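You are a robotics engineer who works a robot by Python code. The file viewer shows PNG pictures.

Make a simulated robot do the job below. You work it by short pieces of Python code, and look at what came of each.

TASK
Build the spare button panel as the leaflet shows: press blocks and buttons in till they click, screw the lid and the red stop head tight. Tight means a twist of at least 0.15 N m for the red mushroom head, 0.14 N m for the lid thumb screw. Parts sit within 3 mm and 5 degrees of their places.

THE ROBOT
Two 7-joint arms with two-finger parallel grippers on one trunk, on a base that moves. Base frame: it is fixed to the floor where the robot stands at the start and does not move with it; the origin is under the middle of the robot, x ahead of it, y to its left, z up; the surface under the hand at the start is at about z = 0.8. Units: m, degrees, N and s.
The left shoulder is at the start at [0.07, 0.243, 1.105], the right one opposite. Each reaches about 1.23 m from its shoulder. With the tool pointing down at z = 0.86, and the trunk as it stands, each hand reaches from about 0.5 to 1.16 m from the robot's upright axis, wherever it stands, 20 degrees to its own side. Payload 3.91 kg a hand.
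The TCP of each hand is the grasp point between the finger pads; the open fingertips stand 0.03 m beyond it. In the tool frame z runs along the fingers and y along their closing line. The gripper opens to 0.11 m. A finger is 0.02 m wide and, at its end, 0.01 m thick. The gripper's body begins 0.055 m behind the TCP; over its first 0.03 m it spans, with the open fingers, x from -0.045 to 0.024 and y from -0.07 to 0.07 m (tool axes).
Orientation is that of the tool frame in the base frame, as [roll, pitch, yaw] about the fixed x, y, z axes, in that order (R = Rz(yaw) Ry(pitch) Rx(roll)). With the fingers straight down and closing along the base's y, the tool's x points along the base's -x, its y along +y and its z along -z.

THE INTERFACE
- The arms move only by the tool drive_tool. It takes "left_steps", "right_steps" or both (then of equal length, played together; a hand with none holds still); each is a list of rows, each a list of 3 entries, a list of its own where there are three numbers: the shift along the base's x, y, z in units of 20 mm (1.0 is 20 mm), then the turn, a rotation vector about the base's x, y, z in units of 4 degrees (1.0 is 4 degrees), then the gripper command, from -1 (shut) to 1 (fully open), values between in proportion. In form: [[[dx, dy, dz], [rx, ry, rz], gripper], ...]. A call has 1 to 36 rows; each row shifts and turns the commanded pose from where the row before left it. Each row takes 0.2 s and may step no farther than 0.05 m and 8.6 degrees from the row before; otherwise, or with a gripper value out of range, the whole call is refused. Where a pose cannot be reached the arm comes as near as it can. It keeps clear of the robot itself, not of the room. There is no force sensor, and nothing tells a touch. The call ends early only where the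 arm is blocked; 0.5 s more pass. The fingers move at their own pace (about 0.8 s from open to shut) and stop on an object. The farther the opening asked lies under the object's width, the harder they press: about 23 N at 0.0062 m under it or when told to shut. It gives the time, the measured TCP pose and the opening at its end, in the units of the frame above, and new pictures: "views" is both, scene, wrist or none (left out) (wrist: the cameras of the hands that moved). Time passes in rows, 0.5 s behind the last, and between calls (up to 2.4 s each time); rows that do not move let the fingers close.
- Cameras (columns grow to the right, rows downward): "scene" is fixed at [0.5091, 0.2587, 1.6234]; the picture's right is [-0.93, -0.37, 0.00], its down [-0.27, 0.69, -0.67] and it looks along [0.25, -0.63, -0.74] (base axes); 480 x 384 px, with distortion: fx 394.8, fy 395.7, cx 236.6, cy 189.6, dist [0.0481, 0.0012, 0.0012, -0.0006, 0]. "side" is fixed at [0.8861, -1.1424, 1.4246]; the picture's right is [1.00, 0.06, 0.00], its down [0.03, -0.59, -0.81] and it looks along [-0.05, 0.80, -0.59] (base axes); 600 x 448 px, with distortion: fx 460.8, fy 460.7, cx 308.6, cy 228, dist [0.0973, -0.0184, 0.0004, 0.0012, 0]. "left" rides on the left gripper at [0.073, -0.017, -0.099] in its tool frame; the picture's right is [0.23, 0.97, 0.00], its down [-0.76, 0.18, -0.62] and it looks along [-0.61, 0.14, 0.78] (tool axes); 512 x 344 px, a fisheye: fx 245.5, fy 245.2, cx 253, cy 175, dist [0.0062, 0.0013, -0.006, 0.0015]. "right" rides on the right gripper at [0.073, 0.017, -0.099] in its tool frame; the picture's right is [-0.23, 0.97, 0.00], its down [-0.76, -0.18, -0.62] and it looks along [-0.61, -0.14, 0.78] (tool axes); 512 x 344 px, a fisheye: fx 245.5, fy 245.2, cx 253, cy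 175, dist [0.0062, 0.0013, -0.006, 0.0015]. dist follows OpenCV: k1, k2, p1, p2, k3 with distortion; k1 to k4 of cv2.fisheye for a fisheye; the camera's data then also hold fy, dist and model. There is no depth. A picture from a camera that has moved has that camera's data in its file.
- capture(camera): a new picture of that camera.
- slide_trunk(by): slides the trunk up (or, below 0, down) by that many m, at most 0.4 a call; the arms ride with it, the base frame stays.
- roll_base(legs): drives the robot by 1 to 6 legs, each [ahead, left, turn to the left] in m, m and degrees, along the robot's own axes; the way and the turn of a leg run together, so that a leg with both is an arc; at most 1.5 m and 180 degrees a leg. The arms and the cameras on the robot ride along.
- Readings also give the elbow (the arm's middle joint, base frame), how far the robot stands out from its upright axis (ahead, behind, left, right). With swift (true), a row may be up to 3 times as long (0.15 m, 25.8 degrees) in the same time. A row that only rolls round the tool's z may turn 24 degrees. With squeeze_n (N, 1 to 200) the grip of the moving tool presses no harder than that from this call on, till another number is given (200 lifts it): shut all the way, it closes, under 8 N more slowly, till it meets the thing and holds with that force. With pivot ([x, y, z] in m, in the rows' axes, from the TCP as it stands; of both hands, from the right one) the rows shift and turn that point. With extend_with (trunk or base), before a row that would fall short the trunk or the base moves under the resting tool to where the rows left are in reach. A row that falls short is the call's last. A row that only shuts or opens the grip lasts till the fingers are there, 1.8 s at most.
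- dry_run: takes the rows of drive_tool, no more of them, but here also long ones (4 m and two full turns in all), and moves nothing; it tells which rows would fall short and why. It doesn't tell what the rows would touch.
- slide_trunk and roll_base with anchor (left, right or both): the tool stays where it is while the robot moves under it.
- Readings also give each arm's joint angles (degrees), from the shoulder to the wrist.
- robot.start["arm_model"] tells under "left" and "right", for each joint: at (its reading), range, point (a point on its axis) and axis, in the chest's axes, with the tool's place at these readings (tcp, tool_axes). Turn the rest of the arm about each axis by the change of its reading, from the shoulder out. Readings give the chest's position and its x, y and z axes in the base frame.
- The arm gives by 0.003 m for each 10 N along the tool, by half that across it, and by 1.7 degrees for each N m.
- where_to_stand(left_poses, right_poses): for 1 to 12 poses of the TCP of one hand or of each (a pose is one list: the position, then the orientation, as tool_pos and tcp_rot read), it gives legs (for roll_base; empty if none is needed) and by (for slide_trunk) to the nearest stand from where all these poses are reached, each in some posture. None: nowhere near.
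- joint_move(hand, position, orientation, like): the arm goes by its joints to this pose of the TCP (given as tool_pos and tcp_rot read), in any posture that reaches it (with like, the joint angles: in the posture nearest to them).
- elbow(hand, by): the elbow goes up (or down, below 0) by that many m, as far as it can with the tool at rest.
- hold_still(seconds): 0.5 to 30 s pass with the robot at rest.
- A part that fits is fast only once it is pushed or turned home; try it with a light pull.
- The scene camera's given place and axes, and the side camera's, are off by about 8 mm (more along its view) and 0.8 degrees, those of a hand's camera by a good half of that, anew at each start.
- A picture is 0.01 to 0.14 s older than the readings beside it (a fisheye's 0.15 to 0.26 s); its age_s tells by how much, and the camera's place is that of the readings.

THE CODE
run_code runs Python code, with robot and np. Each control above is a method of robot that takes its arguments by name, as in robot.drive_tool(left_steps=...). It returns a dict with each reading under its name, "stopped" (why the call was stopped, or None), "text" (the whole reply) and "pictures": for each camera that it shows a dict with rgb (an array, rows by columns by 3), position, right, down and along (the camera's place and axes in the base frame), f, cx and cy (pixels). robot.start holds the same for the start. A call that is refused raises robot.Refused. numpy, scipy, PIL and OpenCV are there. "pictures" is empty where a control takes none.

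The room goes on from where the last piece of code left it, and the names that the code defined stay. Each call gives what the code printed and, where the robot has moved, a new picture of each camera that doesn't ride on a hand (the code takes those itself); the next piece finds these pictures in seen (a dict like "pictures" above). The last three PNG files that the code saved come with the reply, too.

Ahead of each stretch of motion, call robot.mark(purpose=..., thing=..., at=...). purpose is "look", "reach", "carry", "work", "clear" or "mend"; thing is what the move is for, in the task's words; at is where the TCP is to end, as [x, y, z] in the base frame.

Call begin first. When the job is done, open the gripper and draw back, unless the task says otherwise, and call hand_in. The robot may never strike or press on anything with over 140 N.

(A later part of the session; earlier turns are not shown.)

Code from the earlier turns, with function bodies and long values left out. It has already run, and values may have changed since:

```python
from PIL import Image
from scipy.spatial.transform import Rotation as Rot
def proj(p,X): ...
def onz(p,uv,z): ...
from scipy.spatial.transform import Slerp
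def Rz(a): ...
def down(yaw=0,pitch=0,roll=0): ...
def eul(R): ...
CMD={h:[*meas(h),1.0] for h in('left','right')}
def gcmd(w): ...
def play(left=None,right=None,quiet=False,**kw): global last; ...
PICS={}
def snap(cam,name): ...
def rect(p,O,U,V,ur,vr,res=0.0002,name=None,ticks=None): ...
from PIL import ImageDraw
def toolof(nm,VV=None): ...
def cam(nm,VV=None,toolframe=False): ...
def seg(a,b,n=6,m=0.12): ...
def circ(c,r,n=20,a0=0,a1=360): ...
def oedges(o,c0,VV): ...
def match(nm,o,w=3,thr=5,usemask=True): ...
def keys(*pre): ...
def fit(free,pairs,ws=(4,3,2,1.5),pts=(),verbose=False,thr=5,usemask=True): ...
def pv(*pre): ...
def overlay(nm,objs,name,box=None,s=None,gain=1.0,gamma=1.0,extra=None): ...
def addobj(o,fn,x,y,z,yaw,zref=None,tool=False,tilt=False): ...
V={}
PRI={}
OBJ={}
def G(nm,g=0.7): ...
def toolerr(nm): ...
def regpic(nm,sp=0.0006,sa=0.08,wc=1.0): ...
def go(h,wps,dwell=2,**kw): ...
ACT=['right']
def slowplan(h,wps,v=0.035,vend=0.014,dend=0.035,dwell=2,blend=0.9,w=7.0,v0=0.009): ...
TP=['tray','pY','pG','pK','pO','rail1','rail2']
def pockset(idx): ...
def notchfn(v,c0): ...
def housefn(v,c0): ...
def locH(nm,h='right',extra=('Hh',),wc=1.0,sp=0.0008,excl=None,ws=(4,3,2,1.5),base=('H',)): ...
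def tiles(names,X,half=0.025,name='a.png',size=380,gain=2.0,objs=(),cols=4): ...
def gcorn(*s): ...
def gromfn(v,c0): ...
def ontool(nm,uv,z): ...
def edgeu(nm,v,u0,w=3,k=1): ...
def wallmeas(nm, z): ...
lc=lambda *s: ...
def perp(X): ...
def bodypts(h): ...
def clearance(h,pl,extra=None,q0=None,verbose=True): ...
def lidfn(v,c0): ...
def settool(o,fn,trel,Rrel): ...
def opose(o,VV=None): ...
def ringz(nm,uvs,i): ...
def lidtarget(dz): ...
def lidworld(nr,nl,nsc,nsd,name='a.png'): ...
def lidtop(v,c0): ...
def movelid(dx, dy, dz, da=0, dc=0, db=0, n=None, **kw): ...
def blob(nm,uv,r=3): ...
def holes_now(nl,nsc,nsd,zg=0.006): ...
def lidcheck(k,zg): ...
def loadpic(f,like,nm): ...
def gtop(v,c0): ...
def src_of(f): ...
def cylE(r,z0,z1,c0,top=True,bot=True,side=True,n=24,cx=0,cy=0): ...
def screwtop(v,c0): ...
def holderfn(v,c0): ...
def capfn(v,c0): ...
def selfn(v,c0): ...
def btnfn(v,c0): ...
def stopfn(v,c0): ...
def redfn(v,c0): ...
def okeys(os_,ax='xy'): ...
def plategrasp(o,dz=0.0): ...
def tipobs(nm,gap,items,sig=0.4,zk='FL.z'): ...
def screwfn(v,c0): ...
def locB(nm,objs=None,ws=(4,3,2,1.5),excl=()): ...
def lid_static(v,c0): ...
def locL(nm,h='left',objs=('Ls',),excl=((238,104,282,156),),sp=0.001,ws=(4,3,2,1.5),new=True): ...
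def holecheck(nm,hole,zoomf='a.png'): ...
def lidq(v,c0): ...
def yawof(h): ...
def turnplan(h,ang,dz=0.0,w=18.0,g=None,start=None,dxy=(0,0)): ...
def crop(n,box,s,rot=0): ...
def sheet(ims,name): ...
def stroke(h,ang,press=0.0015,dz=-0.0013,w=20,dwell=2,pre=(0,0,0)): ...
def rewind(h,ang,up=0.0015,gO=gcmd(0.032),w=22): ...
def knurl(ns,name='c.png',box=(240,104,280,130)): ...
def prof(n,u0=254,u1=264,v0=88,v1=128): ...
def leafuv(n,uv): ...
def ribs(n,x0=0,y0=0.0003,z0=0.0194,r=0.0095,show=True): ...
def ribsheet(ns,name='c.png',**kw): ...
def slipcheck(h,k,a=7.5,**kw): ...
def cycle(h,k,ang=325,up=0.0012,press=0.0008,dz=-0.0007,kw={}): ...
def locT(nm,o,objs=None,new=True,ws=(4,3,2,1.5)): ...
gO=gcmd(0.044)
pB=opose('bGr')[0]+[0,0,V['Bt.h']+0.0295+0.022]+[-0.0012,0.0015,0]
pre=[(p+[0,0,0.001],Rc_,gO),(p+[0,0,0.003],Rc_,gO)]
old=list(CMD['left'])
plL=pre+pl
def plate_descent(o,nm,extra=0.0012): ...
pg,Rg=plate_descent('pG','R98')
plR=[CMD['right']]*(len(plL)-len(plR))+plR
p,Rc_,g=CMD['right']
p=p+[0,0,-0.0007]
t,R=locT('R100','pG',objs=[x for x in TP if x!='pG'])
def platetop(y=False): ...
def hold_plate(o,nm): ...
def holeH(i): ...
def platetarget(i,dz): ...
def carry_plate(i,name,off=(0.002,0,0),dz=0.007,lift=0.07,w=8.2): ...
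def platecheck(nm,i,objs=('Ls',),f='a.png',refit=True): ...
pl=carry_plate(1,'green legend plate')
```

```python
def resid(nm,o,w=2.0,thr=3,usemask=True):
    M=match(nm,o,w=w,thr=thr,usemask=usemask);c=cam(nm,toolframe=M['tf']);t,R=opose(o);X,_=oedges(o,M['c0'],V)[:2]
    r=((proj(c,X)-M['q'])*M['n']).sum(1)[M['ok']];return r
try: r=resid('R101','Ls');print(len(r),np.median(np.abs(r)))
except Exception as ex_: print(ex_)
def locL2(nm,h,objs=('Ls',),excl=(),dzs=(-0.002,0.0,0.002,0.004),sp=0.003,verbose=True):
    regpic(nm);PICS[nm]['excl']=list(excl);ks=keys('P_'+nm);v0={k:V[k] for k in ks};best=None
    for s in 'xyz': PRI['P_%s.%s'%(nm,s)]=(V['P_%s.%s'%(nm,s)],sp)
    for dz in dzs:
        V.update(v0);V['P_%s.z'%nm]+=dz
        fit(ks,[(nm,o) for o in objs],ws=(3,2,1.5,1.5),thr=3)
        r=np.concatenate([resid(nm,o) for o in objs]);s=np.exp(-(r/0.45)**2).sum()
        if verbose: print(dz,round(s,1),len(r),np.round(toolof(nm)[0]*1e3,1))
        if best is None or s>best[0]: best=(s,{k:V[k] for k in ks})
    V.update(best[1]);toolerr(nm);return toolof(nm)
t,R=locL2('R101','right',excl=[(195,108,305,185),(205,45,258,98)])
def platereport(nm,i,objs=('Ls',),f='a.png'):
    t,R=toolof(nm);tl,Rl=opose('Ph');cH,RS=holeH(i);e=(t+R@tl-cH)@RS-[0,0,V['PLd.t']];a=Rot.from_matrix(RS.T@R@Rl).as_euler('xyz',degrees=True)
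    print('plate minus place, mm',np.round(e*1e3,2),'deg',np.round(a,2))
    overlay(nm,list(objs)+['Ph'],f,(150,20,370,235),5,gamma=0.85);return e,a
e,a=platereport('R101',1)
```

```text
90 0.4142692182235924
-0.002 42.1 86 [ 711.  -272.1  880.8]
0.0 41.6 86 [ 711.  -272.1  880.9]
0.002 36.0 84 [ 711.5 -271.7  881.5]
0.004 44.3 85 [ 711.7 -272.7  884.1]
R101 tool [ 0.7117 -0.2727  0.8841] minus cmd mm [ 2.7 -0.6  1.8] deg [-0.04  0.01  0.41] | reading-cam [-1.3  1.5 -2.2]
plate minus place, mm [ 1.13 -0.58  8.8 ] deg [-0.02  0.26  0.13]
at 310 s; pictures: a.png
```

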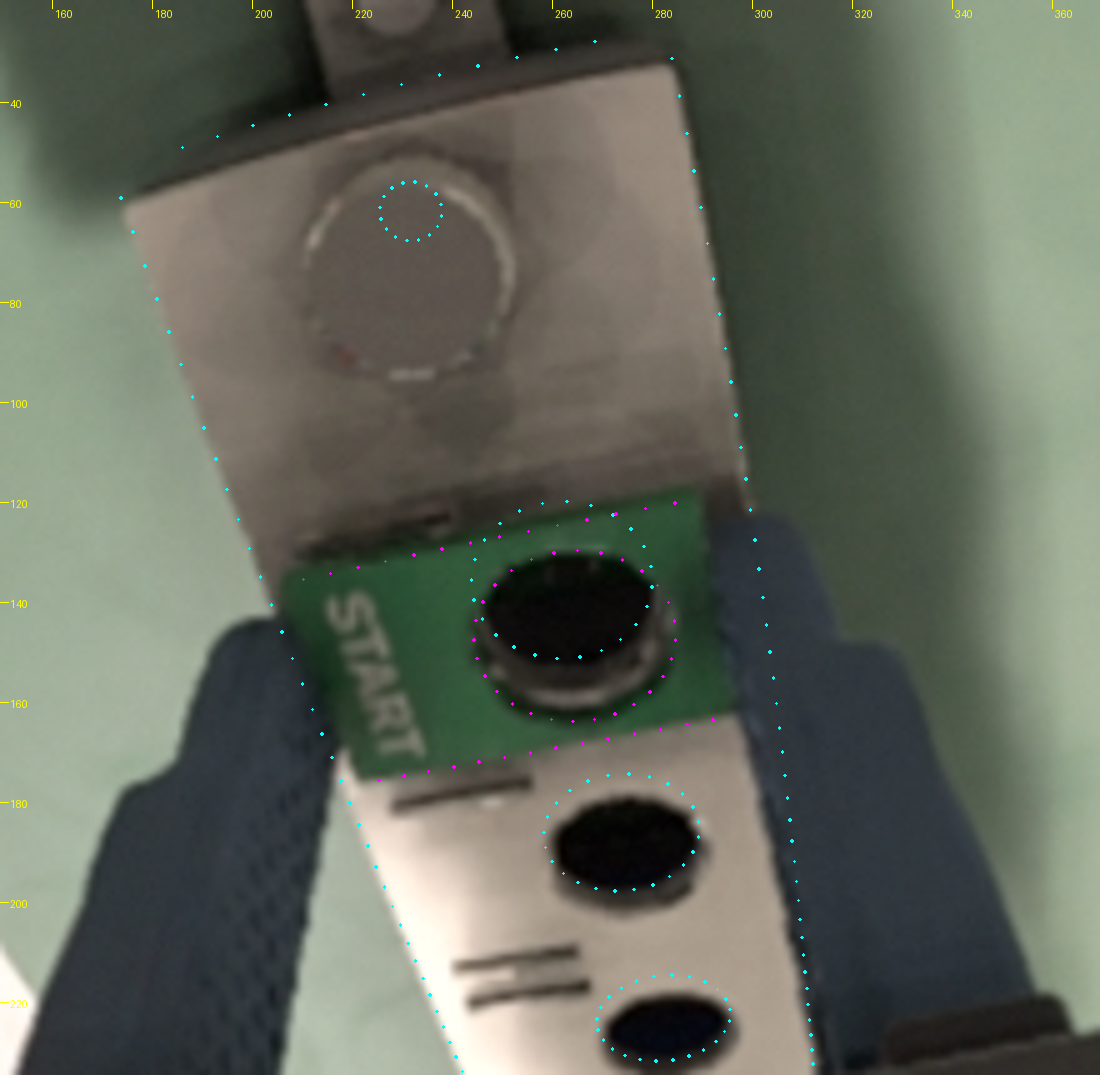

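```python
def lidq(v,c0):
    b=v['bl.v'];w,l=v['Lq.w']+b,v['Lq.l']+b
    E=[seg((s*w,-l,0),(s*w,l,0),70,0.01) for s in(1,-1)]
    for s in(1,-1):
        dz=-v['Lq.t'] if s*c0[1]>l else 0
        E.append(seg((-w,s*l,dz),(w,s*l,dz),12))
    for i in range(1,6):
        if i in FREE:
            c=(v['Lq.hx'],v['Lq.y%d'%i]);E.append(circ((*c,0),v['Lq.r']-b,24))
            a=np.degrees(np.arctan2(c[1]-c0[1],c[0]-c0[0]));E.append(circ((*c,-v['Lq.t']),v['Lq.r'],6,a-45,a+45))
    return E
FREE={1,2,3,4,5};OBJ['Ls']['fn']=lidq
def locL2(nm,h,objs=('Ls',),excl=(),starts=None,sp=0.003,verbose=False):
    regpic(nm);PICS[nm]['excl']=list(excl);ks=keys('P_'+nm);v0={k:V[k] for k in ks};out=[]
    for s in 'xyz': PRI['P_%s.%s'%(nm,s)]=(V['P_%s.%s'%(nm,s)],sp)
    for d in starts or [(0,dy,dz) for dy in(-0.002,0,0.002) for dz in(0,0.0025)]:
        V.update(v0)
        for s,x in zip('xyz',d): V['P_%s.%s'%(nm,s)]+=x
        fit(ks,[(nm,o) for o in objs],ws=(2.5,1.5,1.5),thr=3)
        r=np.concatenate([resid(nm,o) for o in objs]);s=np.exp(-(r/0.45)**2).sum()
        out.append((s,len(r),np.round(toolof(nm)[0]*1e3,1),{k:V[k] for k in ks}))
    out.sort(key=lambda x:-x[0]);print([(round(o[0]),o[1],o[2].tolist()) for o in out[:(9 if verbose else 3)]])
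    V.update(out[0][3]);toolerr(nm);return toolof(nm)
t,R=locL2('R101','right',excl=[(195,108,305,150),(195,108,245,185),(283,108,305,170),(205,45,258,98)],verbose=True,starts=[(0,dy,dz) for dy in(-0.002,0,0.002,0.004) for dz in(0,0.0025)])
e,a=platereport('R101',1)
```

```text
[(69, 116, [712.1, -269.0, 883.5]), (68, 115, [712.1, -269.0, 883.5]), (68, 115, [712.1, -269.0, 883.5]), (58, 117, [711.9, -269.0, 883.0]), (53, 117, [710.8, -272.1, 880.5]), (49, 105, [711.7, -272.6, 883.9]), (47, 108, [711.7, -272.5, 883.5]), (42, 115, [711.0, -272.5, 880.9])]
R101 tool [ 0.7121 -0.269   0.8835] minus cmd mm [3.  3.1 1.3] deg [0.03 0.01 0.33] | reading-cam [-1.7 -2.2 -1.6]
plate minus place, mm [1.06 3.17 8.24] deg [0.05 0.26 0.05]
at 310 s; pictures: a.png
```

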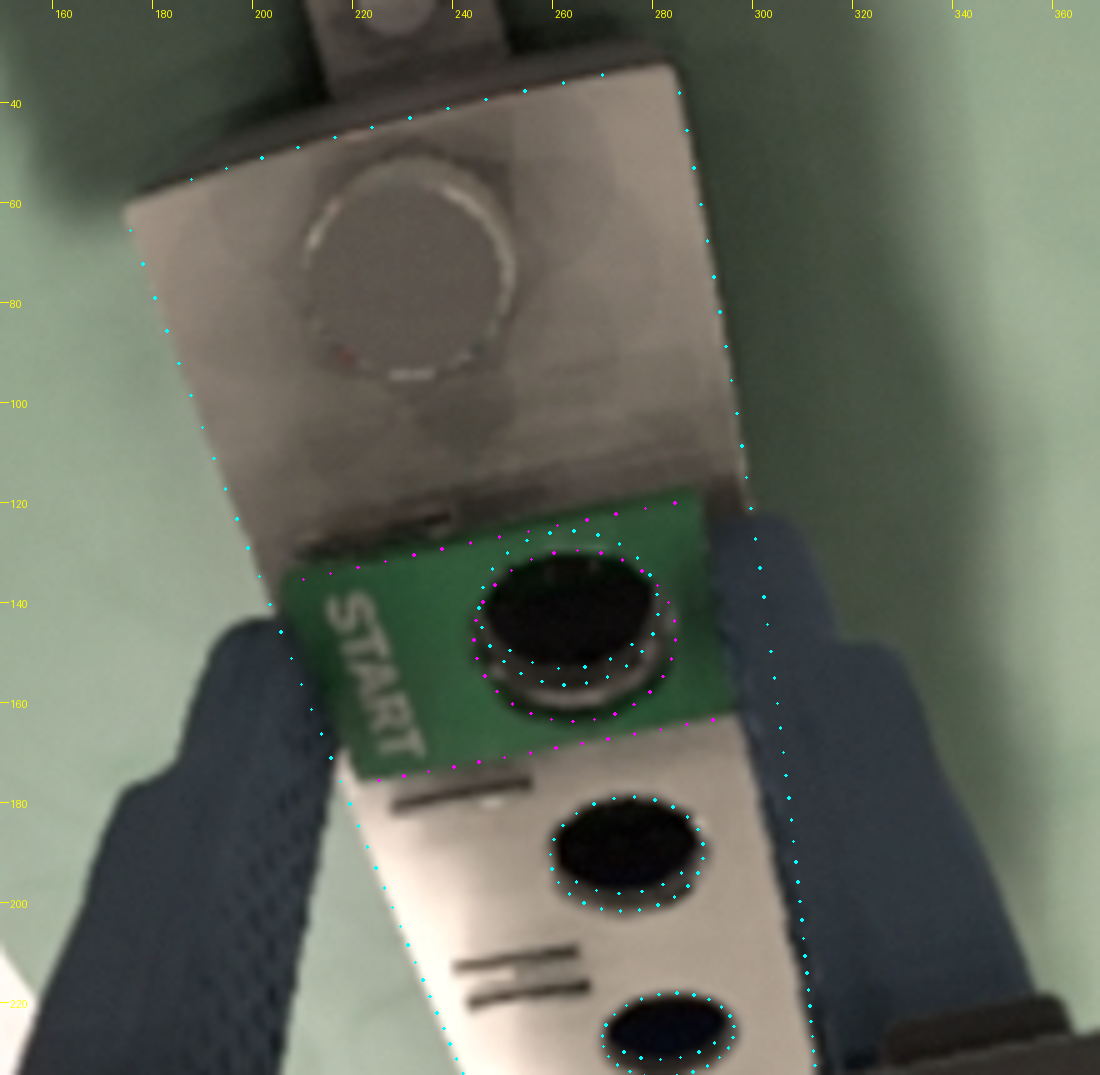

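```python
RH_=opose('H')[1];dL=np.array([-0.001,-0.001,-0.0018])@RH_
for s,x in zip('xyz',dL): V['Ls.'+s]+=x
def platemove(e,a,dz,n=3,k=1.0):
    p,Rc_,g=CMD['right'];RS=opose('Ls')[1];d=RS@np.array([-e[0]*k,-e[1]*k,0]);d[2]=dz
    Rn=Rz(-a[2])@Rc_ if abs(a[2])>0.4 else Rc_
    return go('right',[(p+d,Rn,None)],n=n)
EXP=[(195,108,305,150),(195,108,245,185),(283,108,305,170),(205,45,258,98)]
def platecheck(nm,i,objs=('Ls',),f='a.png',refit=True,excl=None,starts=None):
    snap('right',nm);regpic(nm)
    if refit:
        PICS[nm]['excl']=[];fit(['Ph.x','Ph.y','Ph.c'],[(nm,'Ph')],ws=(2,1.5),usemask=False,thr=3);pv('Ph')
    locL2(nm,'right',objs=objs,excl=EXP if excl is None else excl,starts=starts);return platereport(nm,i,objs,f)
platemove(e,a,-0.0052)
e,a=platecheck('R102',1)
```

```text
t 311.3 stopped None
  right [ 0.7106 -0.2751  0.8767] gap 0.0472 err mm [ 3.   0.  -0.3] deg [0.  0.  0.3] q [  96.   36. -100.  126.  -91.   82.    6.] elb [0.6639, -0.7697, 1.1446]
Ph x=-1.19(0.05) y=6.77(0.09) c=-0.55(0.26) z=25.35(0.00) a=0.00(0.00) b=0.00(0.00)
[(77, 117, [710.6, -275.2, 877.2]), (77, 117, [710.6, -275.2, 877.2]), (51, 114, [710.3, -277.0, 875.6])]
R102 tool [ 0.7106 -0.2752  0.8772] minus cmd mm [ 3.  -0.1  0.2] deg [0.   0.02 0.35] | reading-cam [-0.   0.1 -0.5]
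plate minus place, mm [ 1.02 -2.04  3.74] deg [ 0.02  0.27 -0.2 ]
at 311 s; pictures: scene, side, a.png
```

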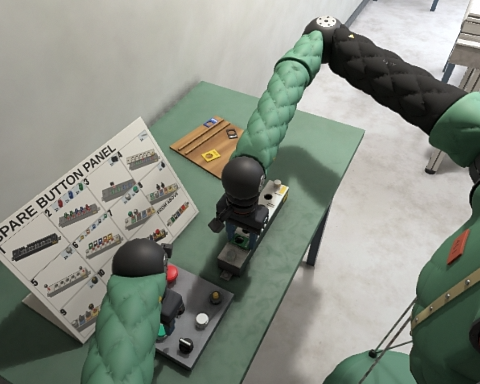

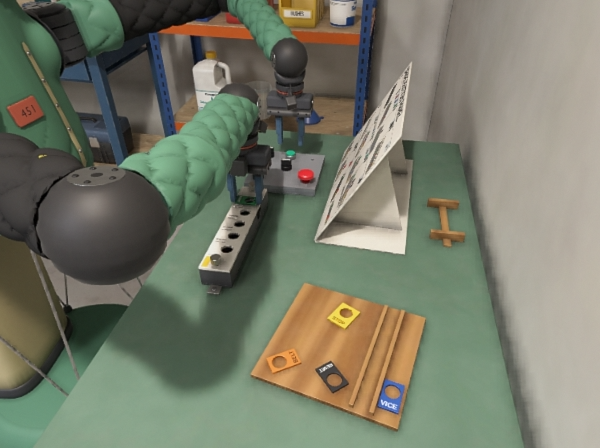

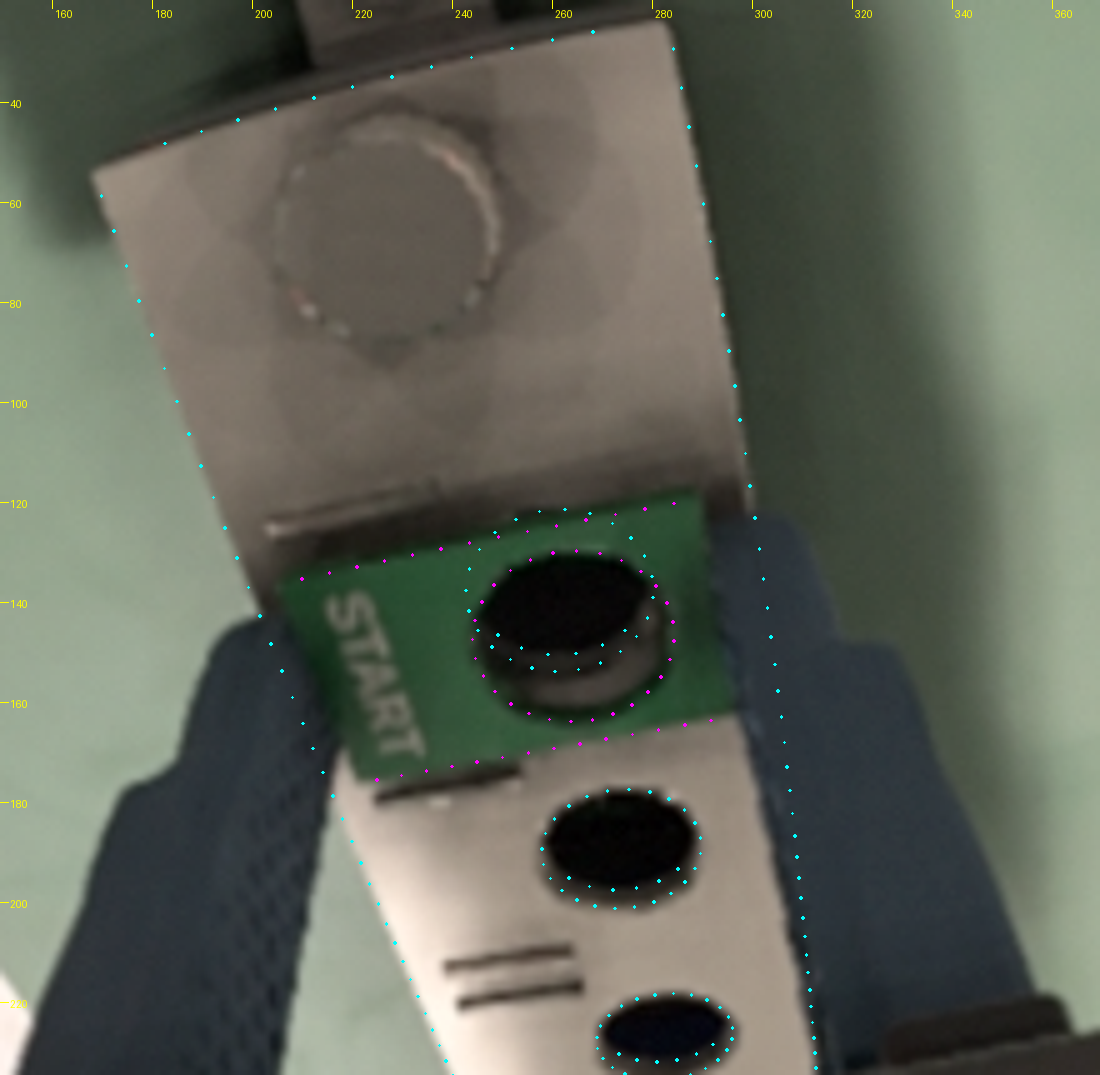

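```python
tS,RS=opose('Ls')
ims=[]
for n in('R101','R102','L90','L72'):
    im=rect(cam(n)|{'rgb':np.clip(G(n,0.8),0,255)},tS+([0,0,0.0018] if n[0]=='L' else 0)+(np.array([0.001,0.001,0]) if n[0]=='L' else 0),RS[:,0],RS[:,1],(-0.034,0.004),((0.11,0.01) if n!='L90' else (-0.02,-0.12)),res=0.0001)
    im=Image.fromarray(im);d=ImageDraw.Draw(im)
    for k in range(0,101,5):
        y0=(110 if n!='L90' else -20)-k;d.line([(0,k*10),(15,k*10)],fill=(255,0,0));d.text((18,k*10-5),str(y0),fill=(255,0,0))
    ims.append(im)
sheet(ims,'a.png')
```

```text
at 311 s; pictures: a.png
```

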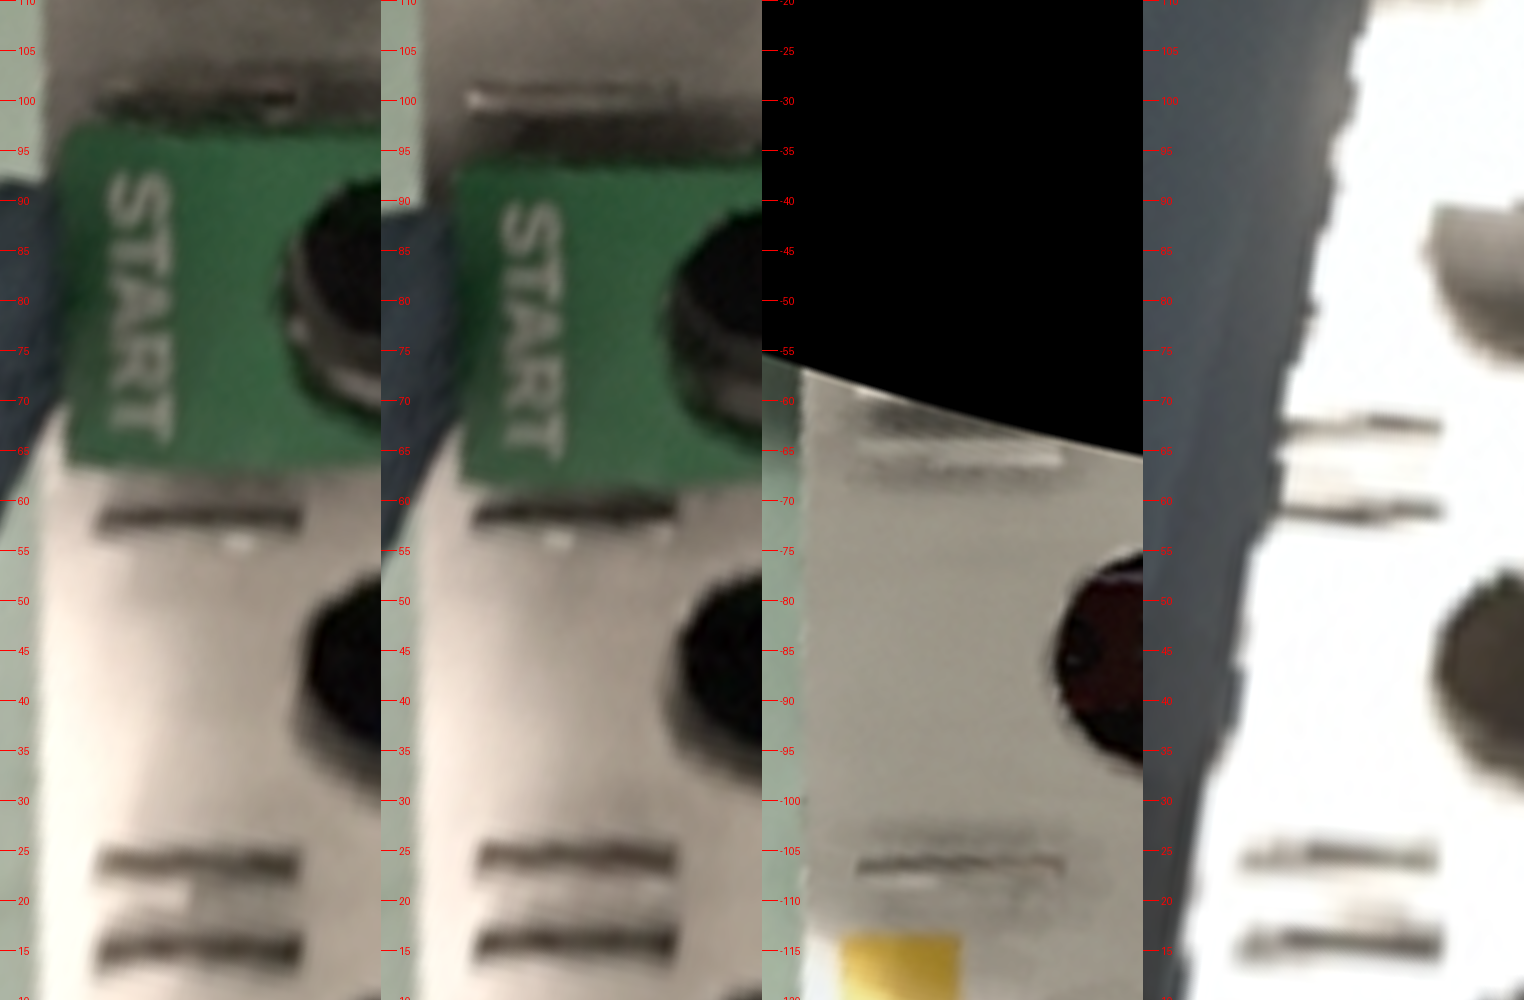

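```python
platemove(np.array([0.0010,-0.0010,0]),[0,0,0],-0.0006,n=2)
e,a=platecheck('R103',1)
```

```text
t 312.2 stopped None
  right [ 0.7081 -0.2732  0.8784] gap 0.0472 err mm [1.4 0.8 2. ] deg [0.  0.  0.3] q [  96.   36. -100.  127.  -91.   82.    6.] elb [0.6649, -0.7669, 1.142]
Ph x=-1.20(0.05) y=6.70(0.09) c=-0.42(0.25) z=25.35(0.00) a=0.00(0.00) b=0.00(0.00)
[(77, 113, [708.4, -274.2, 876.7]), (77, 113, [708.4, -274.2, 876.7]), (77, 113, [708.5, -274.2, 876.7])]
R103 tool [ 0.7084 -0.2742  0.8767] minus cmd mm [ 1.7 -0.2  0.3] deg [-0.06  0.07  0.39] | reading-cam [-0.3  1.   1.7]
plate minus place, mm [-1.32 -1.38  3.22] deg [-0.05  0.31 -0.03]
at 312 s; pictures: scene, side, a.png
```

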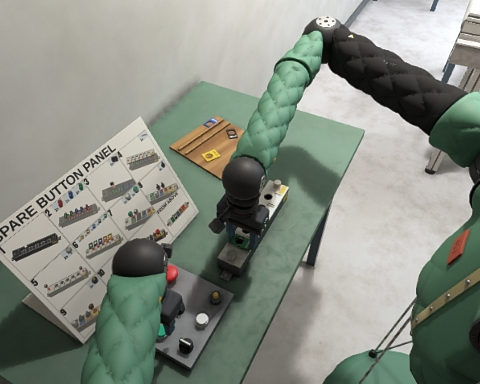

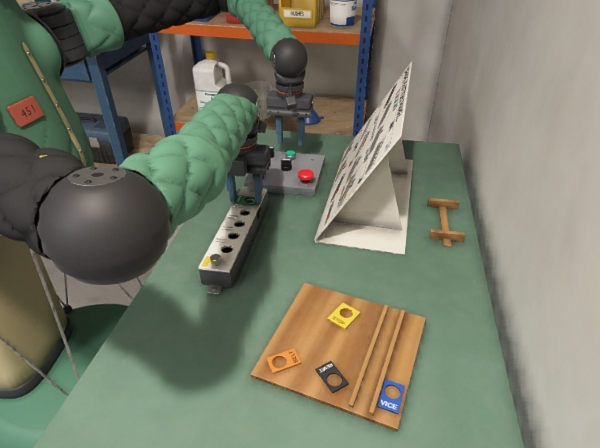

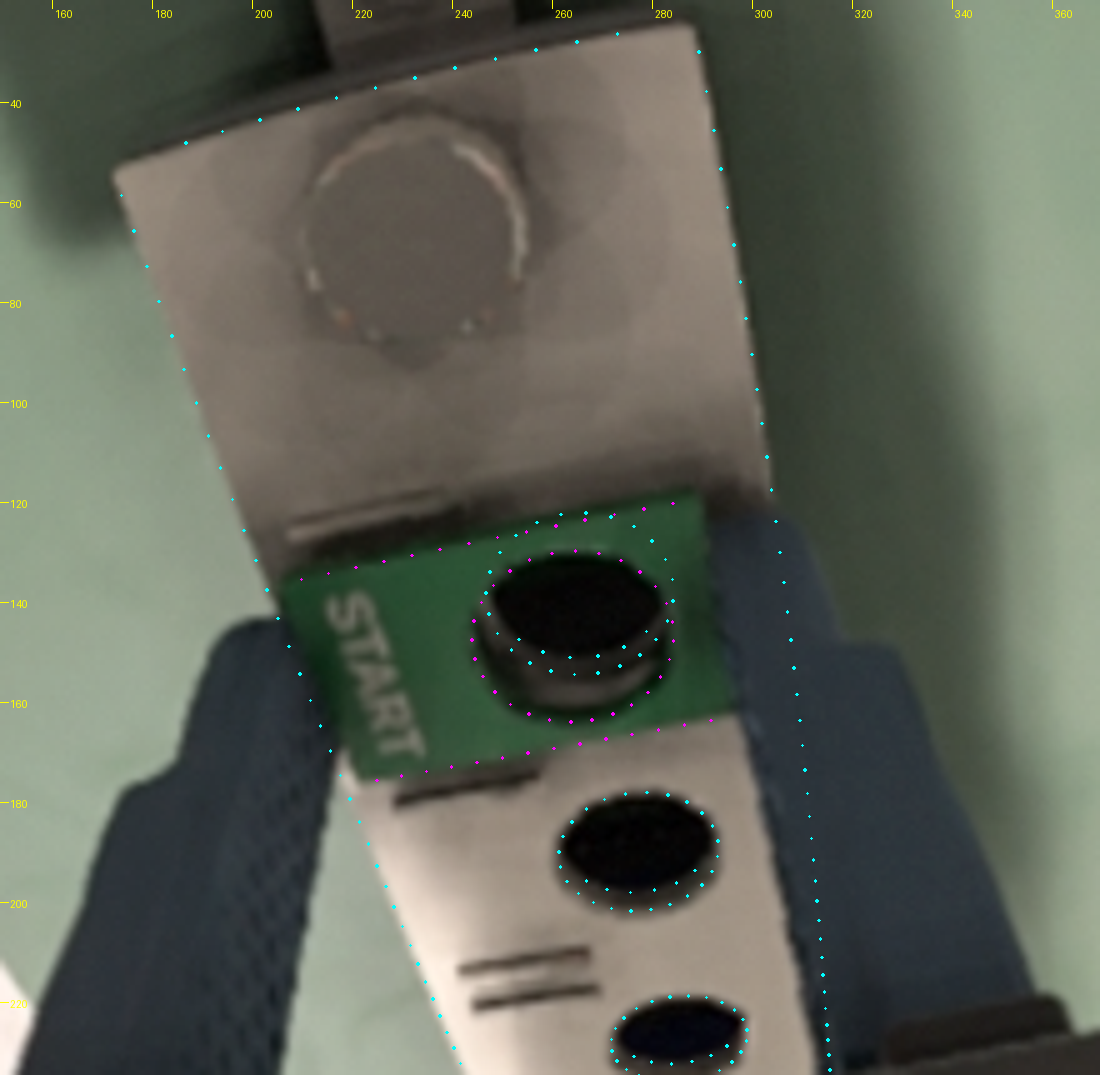

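```python
def platedown(dx,dy,dz,da=0):
    p,Rc_,g=CMD['right'];RS=opose('Ls')[1];d=RS@np.array([dx,dy,0]);Rn=Rz(da)@Rc_
    pl=[(p+d+[0,0,dz*k],Rn,g) for k in(0.0,0.3,0.65,1,1,1)]
    return play(right=pl)
platedown(0.0010,0.0011,-0.0040)
e,a=platecheck('R104',1,starts=[(0,0,0),(0,0.0015,0),(0,-0.0015,0)])
```

```text
t 313.5 stopped None
  right [ 0.7102 -0.2721  0.8743] gap 0.0472 err mm [2.4 0.9 1.9] deg [ 0.1 -0.   0.3] q [  96.   36. -100.  126.  -91.   82.    6.] elb [0.6628, -0.7686, 1.142]
Ph x=-1.19(0.05) y=6.63(0.08) c=-0.02(0.25) z=25.35(0.00) a=0.00(0.00) b=0.00(0.00)
[(83, 115, [709.7, -273.1, 874.3]), (83, 115, [709.7, -273.1, 874.3]), (83, 115, [709.7, -273.2, 874.3])]
R104 tool [ 0.7097 -0.2731  0.8743] minus cmd mm [ 1.9 -0.1  1.9] deg [-0.02  0.    0.38] | reading-cam [0.5 1.  0. ]
plate minus place, mm [-0.23 -0.13  0.85] deg [0.   0.25 0.36]
at 314 s; pictures: scene, side, a.png
```

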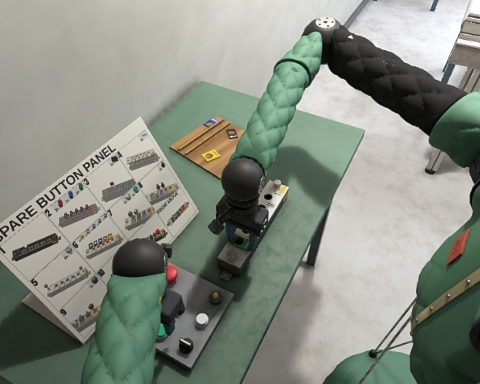

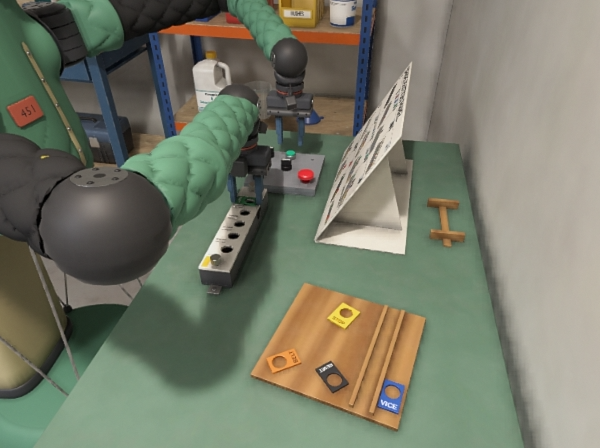

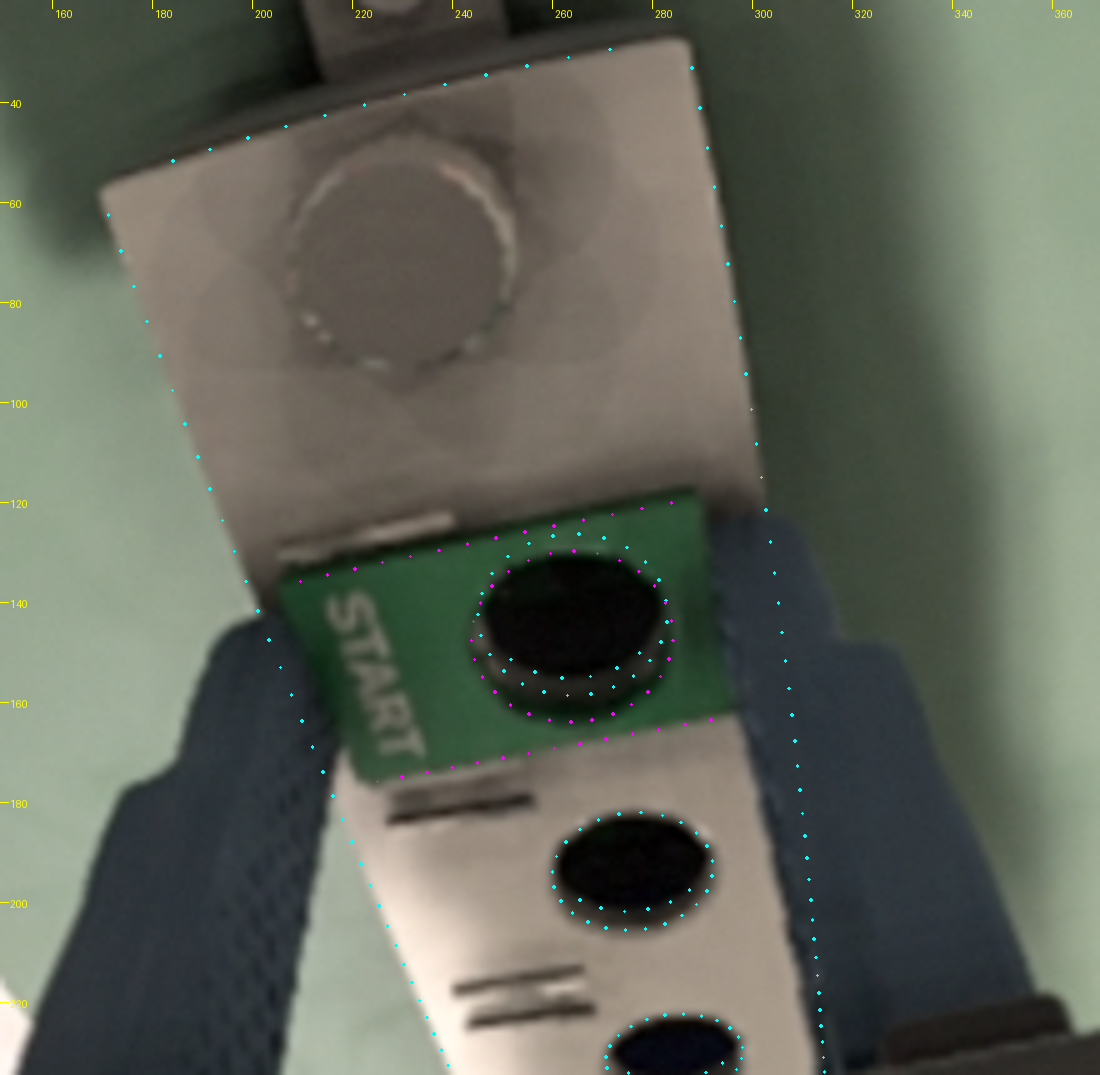

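```python
def placed(name,i,y=False):
    c,RS=holeH(i);addobj(name,platetop(y),V['Lq.hx'],V['Lq.y%d'%i],V['PLd.t'],0);OBJ[name]['parent']='Ls';FREE.discard(i)
def release_plate(nm,name,i,y=False,w=0.055):
    p,Rc_,g=CMD['right'];robot.mark(purpose='clear',thing='legend plate',at=[float(x) for x in p])
    play(right=[(p+[0,0,0.0005],Rc_,gcmd(w))]*3,quiet=True)
    placed(name,i,y);snap('right',nm)
def placedcheck(nm,name,objs=('Ls',),excl=None,f='a.png'):
    locL2(nm,'right',objs=objs,excl=EXP+[(195,108,305,185)] if excl is None else excl,starts=[(0,0,0),(0,0.0015,0),(0,-0.0015,0)])
    PICS[nm]['excl']=[];fit([name+'.x',name+'.y',name+'.c'],[(nm,name)],ws=(2,1.5),usemask=False,thr=3);pv(name)
    overlay(nm,list(objs)+[name],f,(170,90,340,200),7,gamma=0.85)
def to_plate(o,name,dz=0.022,w=0.056,off=(0.0018,0.0005,0),ww=8.2,up=0.05):
    p,Rc_,g=CMD['right'];pP,RP=plategrasp(o,dz);pP=pP-np.array(off)
    y0=yawof('right');y1=V[o+'.c']-90
    if y0>60: y0-=360
    yy=lambda k: down(y0+(y1-y0)*k)
    wps=[(p+[0,0,0.015],Rc_,g),(p+(pP-p)*[0.08,0.08,0]+[0,0,up*0.7],yy(0.06),gcmd(w)),((p+pP)/2*[1,1,0]+[0,0,p[2]+up*0.6],yy(0.5),gcmd(w)),(pP+(p-pP)*[0.06,0.06,0]+[0,0,0.03],yy(0.96),gcmd(w)),(pP,RP,gcmd(w))]
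    pl=slowplan('right',wps,v=0.04,w=ww,blend=0.7,v0=0.008);print(len(pl));clearance('right',pl)
    robot.mark(purpose='reach',thing=name,at=[float(x) for x in pP]);return pl
release_plate('R105','qG',1);placedcheck('R105','qG')
TP=[x for x in TP if x!='pG']
if abs(V['qG.x']-0.006)<0.0007 and abs(V['qG.y']-0.084)<0.0007:
    play(right=to_plate('pK','black legend plate'))
    t,R=locT('R106','pK');print('plate centre in tool',np.round((plategrasp('pK')[0]-t)@R*1e3,2))
    overlay('R106',TP,'b.png',(60,0,460,240),3.6,gamma=0.8)
```

```text
[(77, 103, [710.4, -273.8, 873.9]), (77, 103, [710.4, -273.8, 873.9]), (71, 103, [710.4, -274.0, 873.8])]
R105 tool [ 0.7104 -0.2738  0.8739] minus cmd mm [ 2.6 -0.8  1. ] deg [-0.1  -0.03  0.04] | reading-cam [ 0.6 -0.1  1. ]
qG x=6.03(0.08) y=83.33(0.05) c=0.06(0.26) z=3.86(0.00)
20
min hand-leaflet 0.086 hand-wall 0.182 forearm axis-leaflet 0.230 lowest 0.831 elbow z 1.126 ikerr 0.0000 [  96.   64. -102.  100.  -89.   82.   -0.]
t 319.4 stopped None
  right [ 0.9098 -0.6954  0.8618] gap 0.0558 err mm [3.4 0.1 0.6] deg [-0.1  0.2  0.1] q [  96.   64. -103.  100.  -89.   82.   -0.] elb [0.4748, -0.9512, 1.1223]
R106 tool [ 0.91   -0.6964  0.861 ] minus cmd mm [ 3.6 -1.  -0.2] deg [-0.09  0.18 -0.18] | reading-cam [-0.2  1.   0.8]
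pK x=912.06(0.07) y=-700.40(0.07) c=-54.58(0.30)
plate centre in tool [-0.55 -2.56 21.79]
at 319 s; pictures: scene, side, a.png, b.png
```

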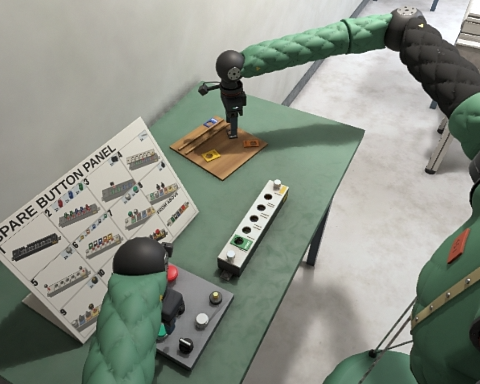

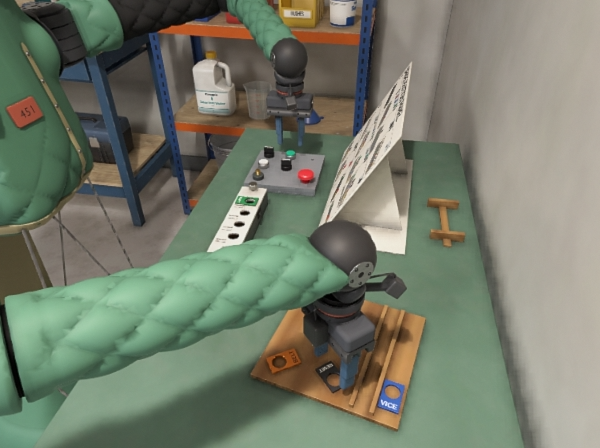

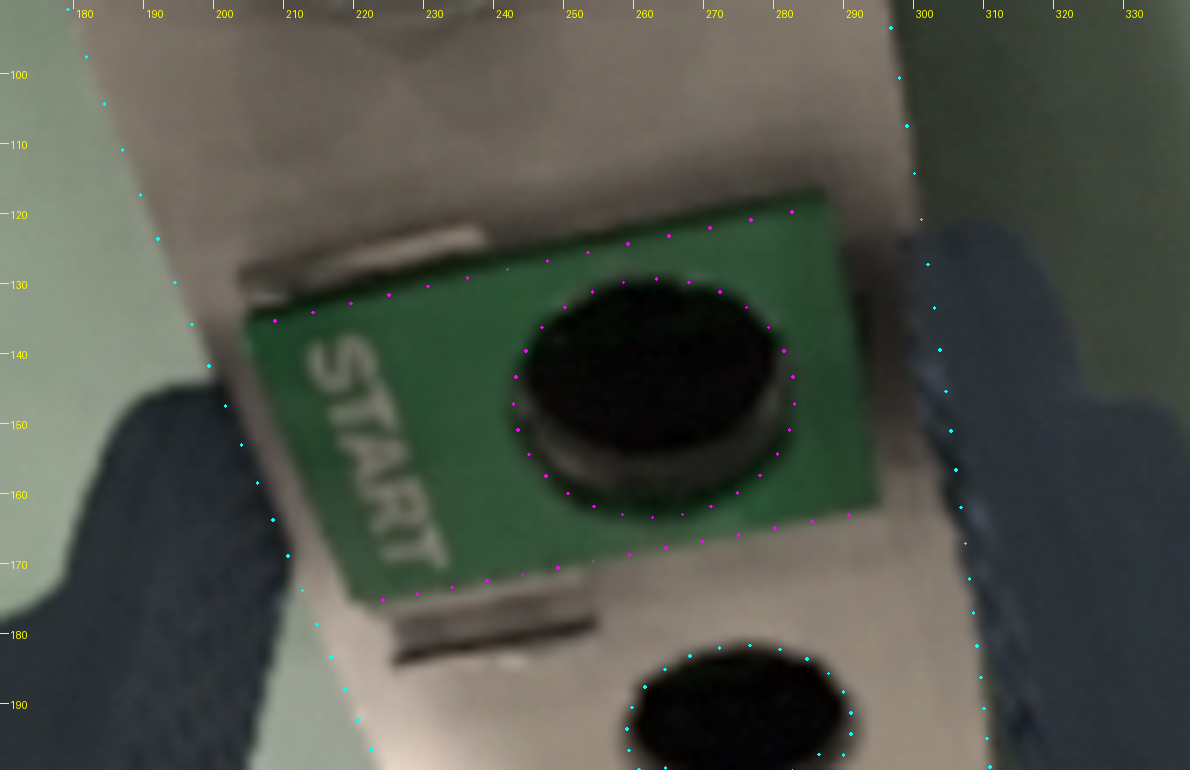

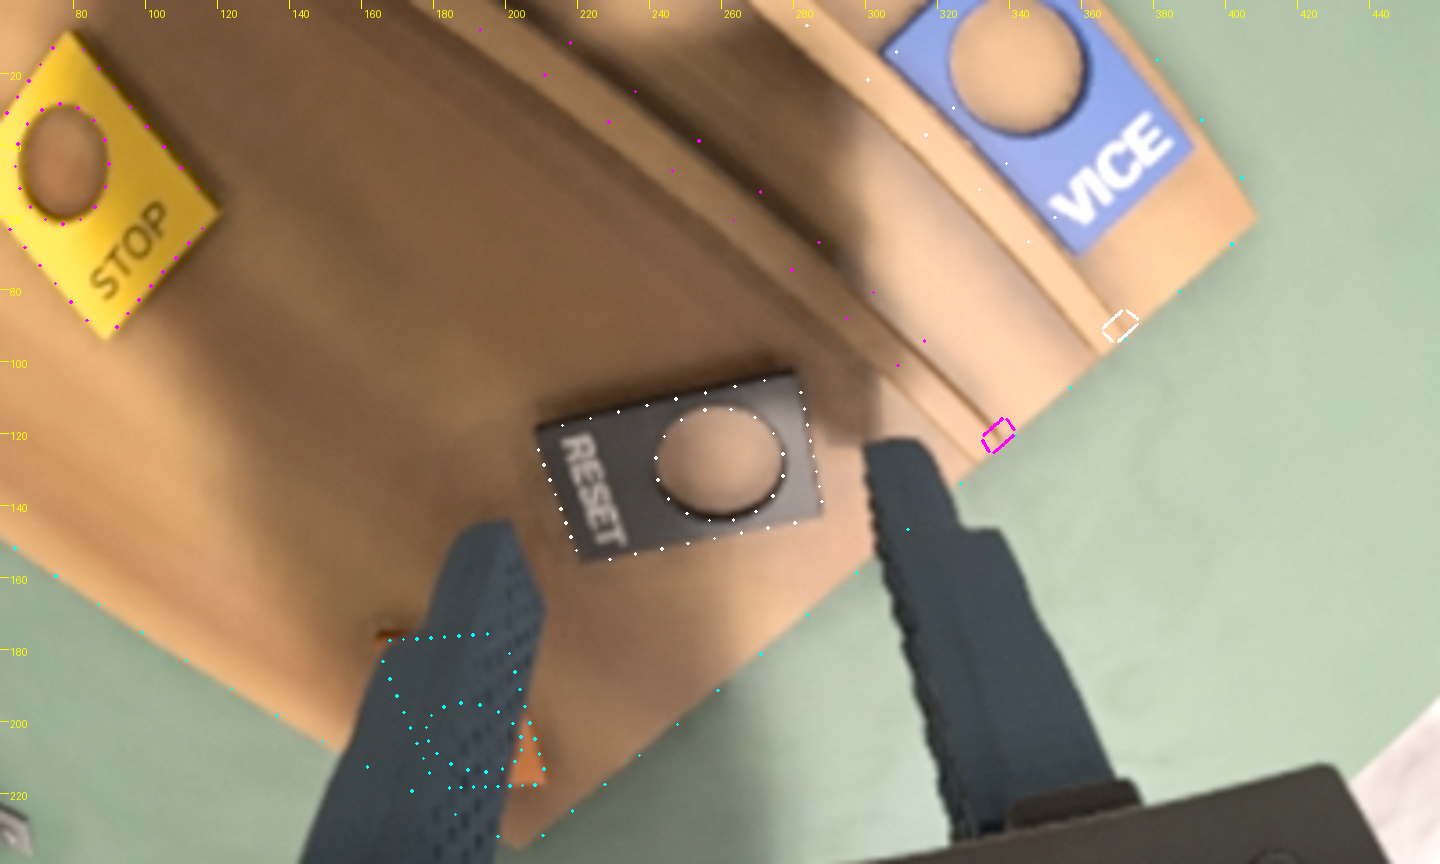

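```python
c=cam('R106');zt=V['Z.tray']
Xb=onz(c,(342.5,17.5),zt+0.0039)[0];Xt=onz(c,(375.5,55.5),zt+0.0039)[0];print(Xb,Xt)
addobj('pB',OBJ['pK']['fn'],Xb[0],Xb[1],0,np.degrees(np.arctan2(*(Xb-Xt)[1::-1])),zref='Z.tray');V.pop('pB.z',None)
fit(['pB.x','pB.y','pB.c'],[('R106','pB')],ws=(3,2,1.5),thr=3);pv('pB');pv('rail1','rail2')
def footprint(p,R,w,z=0.029):
    out=[]
    for s in(1,-1): out.append(np.array([p+R@np.array([x,s*y,z]) for x,y in((-0.01,w/2),(0.01,w/2),(0.01,w/2+0.011),(-0.01,w/2+0.011))]))
    return out
def topview(nm,centre,z,half=0.05,res=0.00012,polys=(),name='a.png',g=0.8):
    O=np.array([centre[0],centre[1],z]);im=Image.fromarray(rect(cam(nm)|{'rgb':np.clip(G(nm,g),0,255)},O,np.array([0,-1.,0]),np.array([-1.,0,0]),(-half,half),(-half,half),res=res));d=ImageDraw.Draw(im)
    for Pq in polys:
        q=[((-(x[1]-O[1])+half)/res,(-(x[0]-O[0])+half)/res) for x in Pq];d.line(q+q[:1],fill=(255,0,0))
    if name: im.save(name)
    return im
pg,Rg=plategrasp('pK')
sheet([topview(n,pg,zt+0.007,polys=footprint(pg,Rg,0.056),name=None) for n in('R106','R98')],'a.png')
overlay('R106',['pB'],'b.png',(280,0,420,100),6,gamma=0.8)
```

```text
[ 0.9973 -0.7148  0.8136] [ 0.9879 -0.7442  0.8136]
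pB x=997.52(0.07) y=-715.41(0.07) c=72.12(0.30)
rail1 x=971.37(0.07) y=-645.25(0.08) c=71.49(0.06)
rail2 x=1000.10(0.08) y=-654.71(0.07) c=71.59(0.07)
at 319 s; pictures: a.png, b.png
```

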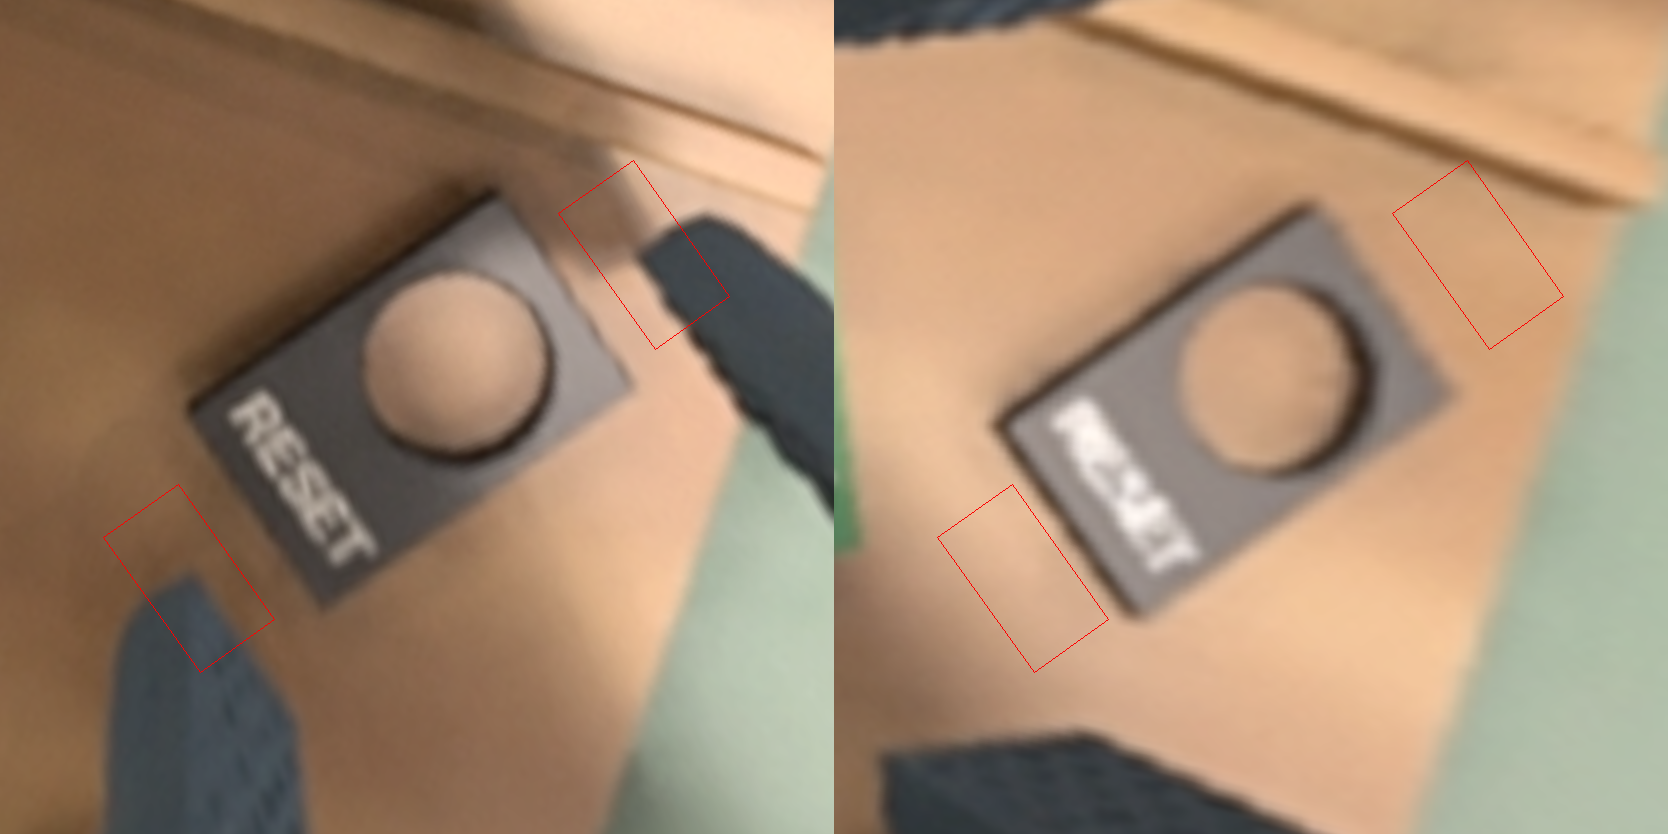

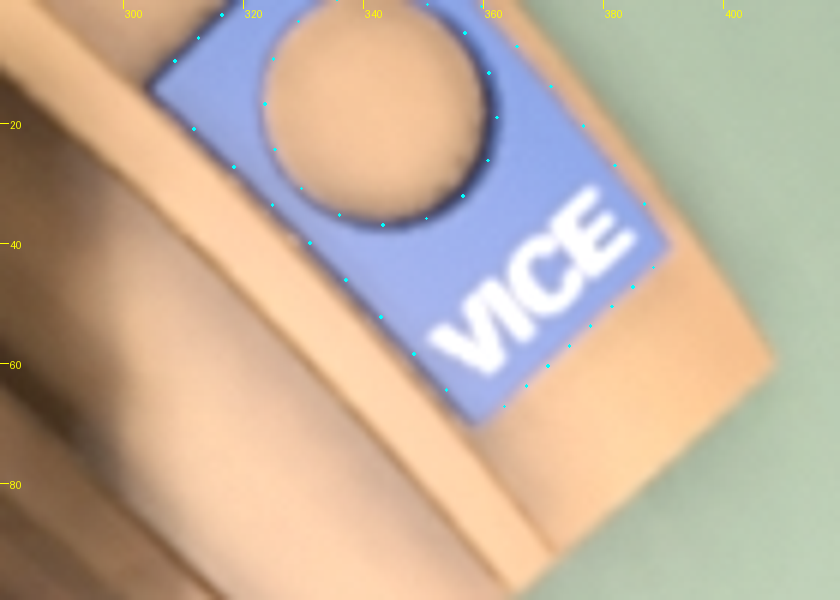

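```python
TP.append('pB')
def pick_plate(o,hov,k,sh=(0,0),extra=0.0016,tolx=0.002,toly=0.0025):
    pg,Rg=plate_descent(o,hov,extra);pg=pg+Rg@np.array([sh[0],sh[1],0]);p,Rc_,g=CMD['right']
    lat=pg-p;lat[2]=0
    pl=slowplan('right',[(p+lat+[0,0,-0.008],Rg,g),(pg,Rg,g)],v=0.010,vend=0.006,dend=0.008,blend=0.3)
    play(right=pl,quiet=True)
    t,R=locT('R%da'%k,o);e=(plategrasp(o)[0]-t)@R;print('tip above tray %.2f'%((t[2]-0.0295-V['Z.tray'])*1e3),'plate centre in tool',np.round(e*1e3,2))
    if abs(e[0]+sh[0])>tolx or abs(e[1])>0.0038 or t[2]-0.0295-V['Z.tray']>0.0004:
        overlay('R%da'%k,TP,'a.png',(130,60,380,220),5,gamma=0.8);return False
    return close_plate(o,k)
def close_plate(o,k,dz=0):
    p,Rc_,g=CMD['right'];play(right=[(p+[0,0,dz],Rc_,-1)]*4)
    t,R=locT('R%db'%k,None,objs=[x for x in TP if x!=o])
    c=t+R@np.array([0,0,0.025]);tp,Rp=opose(o);s=((c-tp)@Rp)[0]+0.007;V[o+'.x']+=Rp[0,0]*s;V[o+'.y']+=Rp[1,0]*s
    fit([o+'.x',o+'.y',o+'.c'],[('R%db'%k,o)],ws=(2,1.5,1.5),thr=3);hold_plate(o,'R%db'%k)
    overlay('R%db'%k,['Ph'],'a.png',(170,90,340,200),6,gamma=0.8);return True
print(pick_plate('pK','R106',107,sh=(-0.003,-0.0012)))
```

```text
R107a tool [ 0.9045 -0.6931  0.8386] minus cmd mm [3.2 1.4 0.8] deg [-0.22  0.17 -0.29] | reading-cam [-1.6 -0.1 -0.2]
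pK x=911.98(0.06) y=-700.48(0.07) c=-54.90(0.28)
tip above tray -0.59 plate centre in tool [ 1.88  3.38 -0.59]
t 322.1 stopped None
  right [ 0.903  -0.6935  0.8387] gap 0.0473 err mm [1.8 1.  0.9] deg [ 0.2  0.5 -0.1] q [  94.   64. -103.  100.  -90.   81.    0.] elb [0.4751, -0.9504, 1.1162]
R107b tool [ 0.9045 -0.6933  0.8392] minus cmd mm [3.2 1.2 1.4] deg [-0.1   0.39 -0.3 ] | reading-cam [-1.5 -0.2 -0.5]
Ph x=1.96(0.05) y=6.94(0.08) c=0.00(0.25) z=25.63(0.00) a=0.00(0.00) b=0.00(0.00)
True
at 322 s; pictures: scene, side, a.png
```

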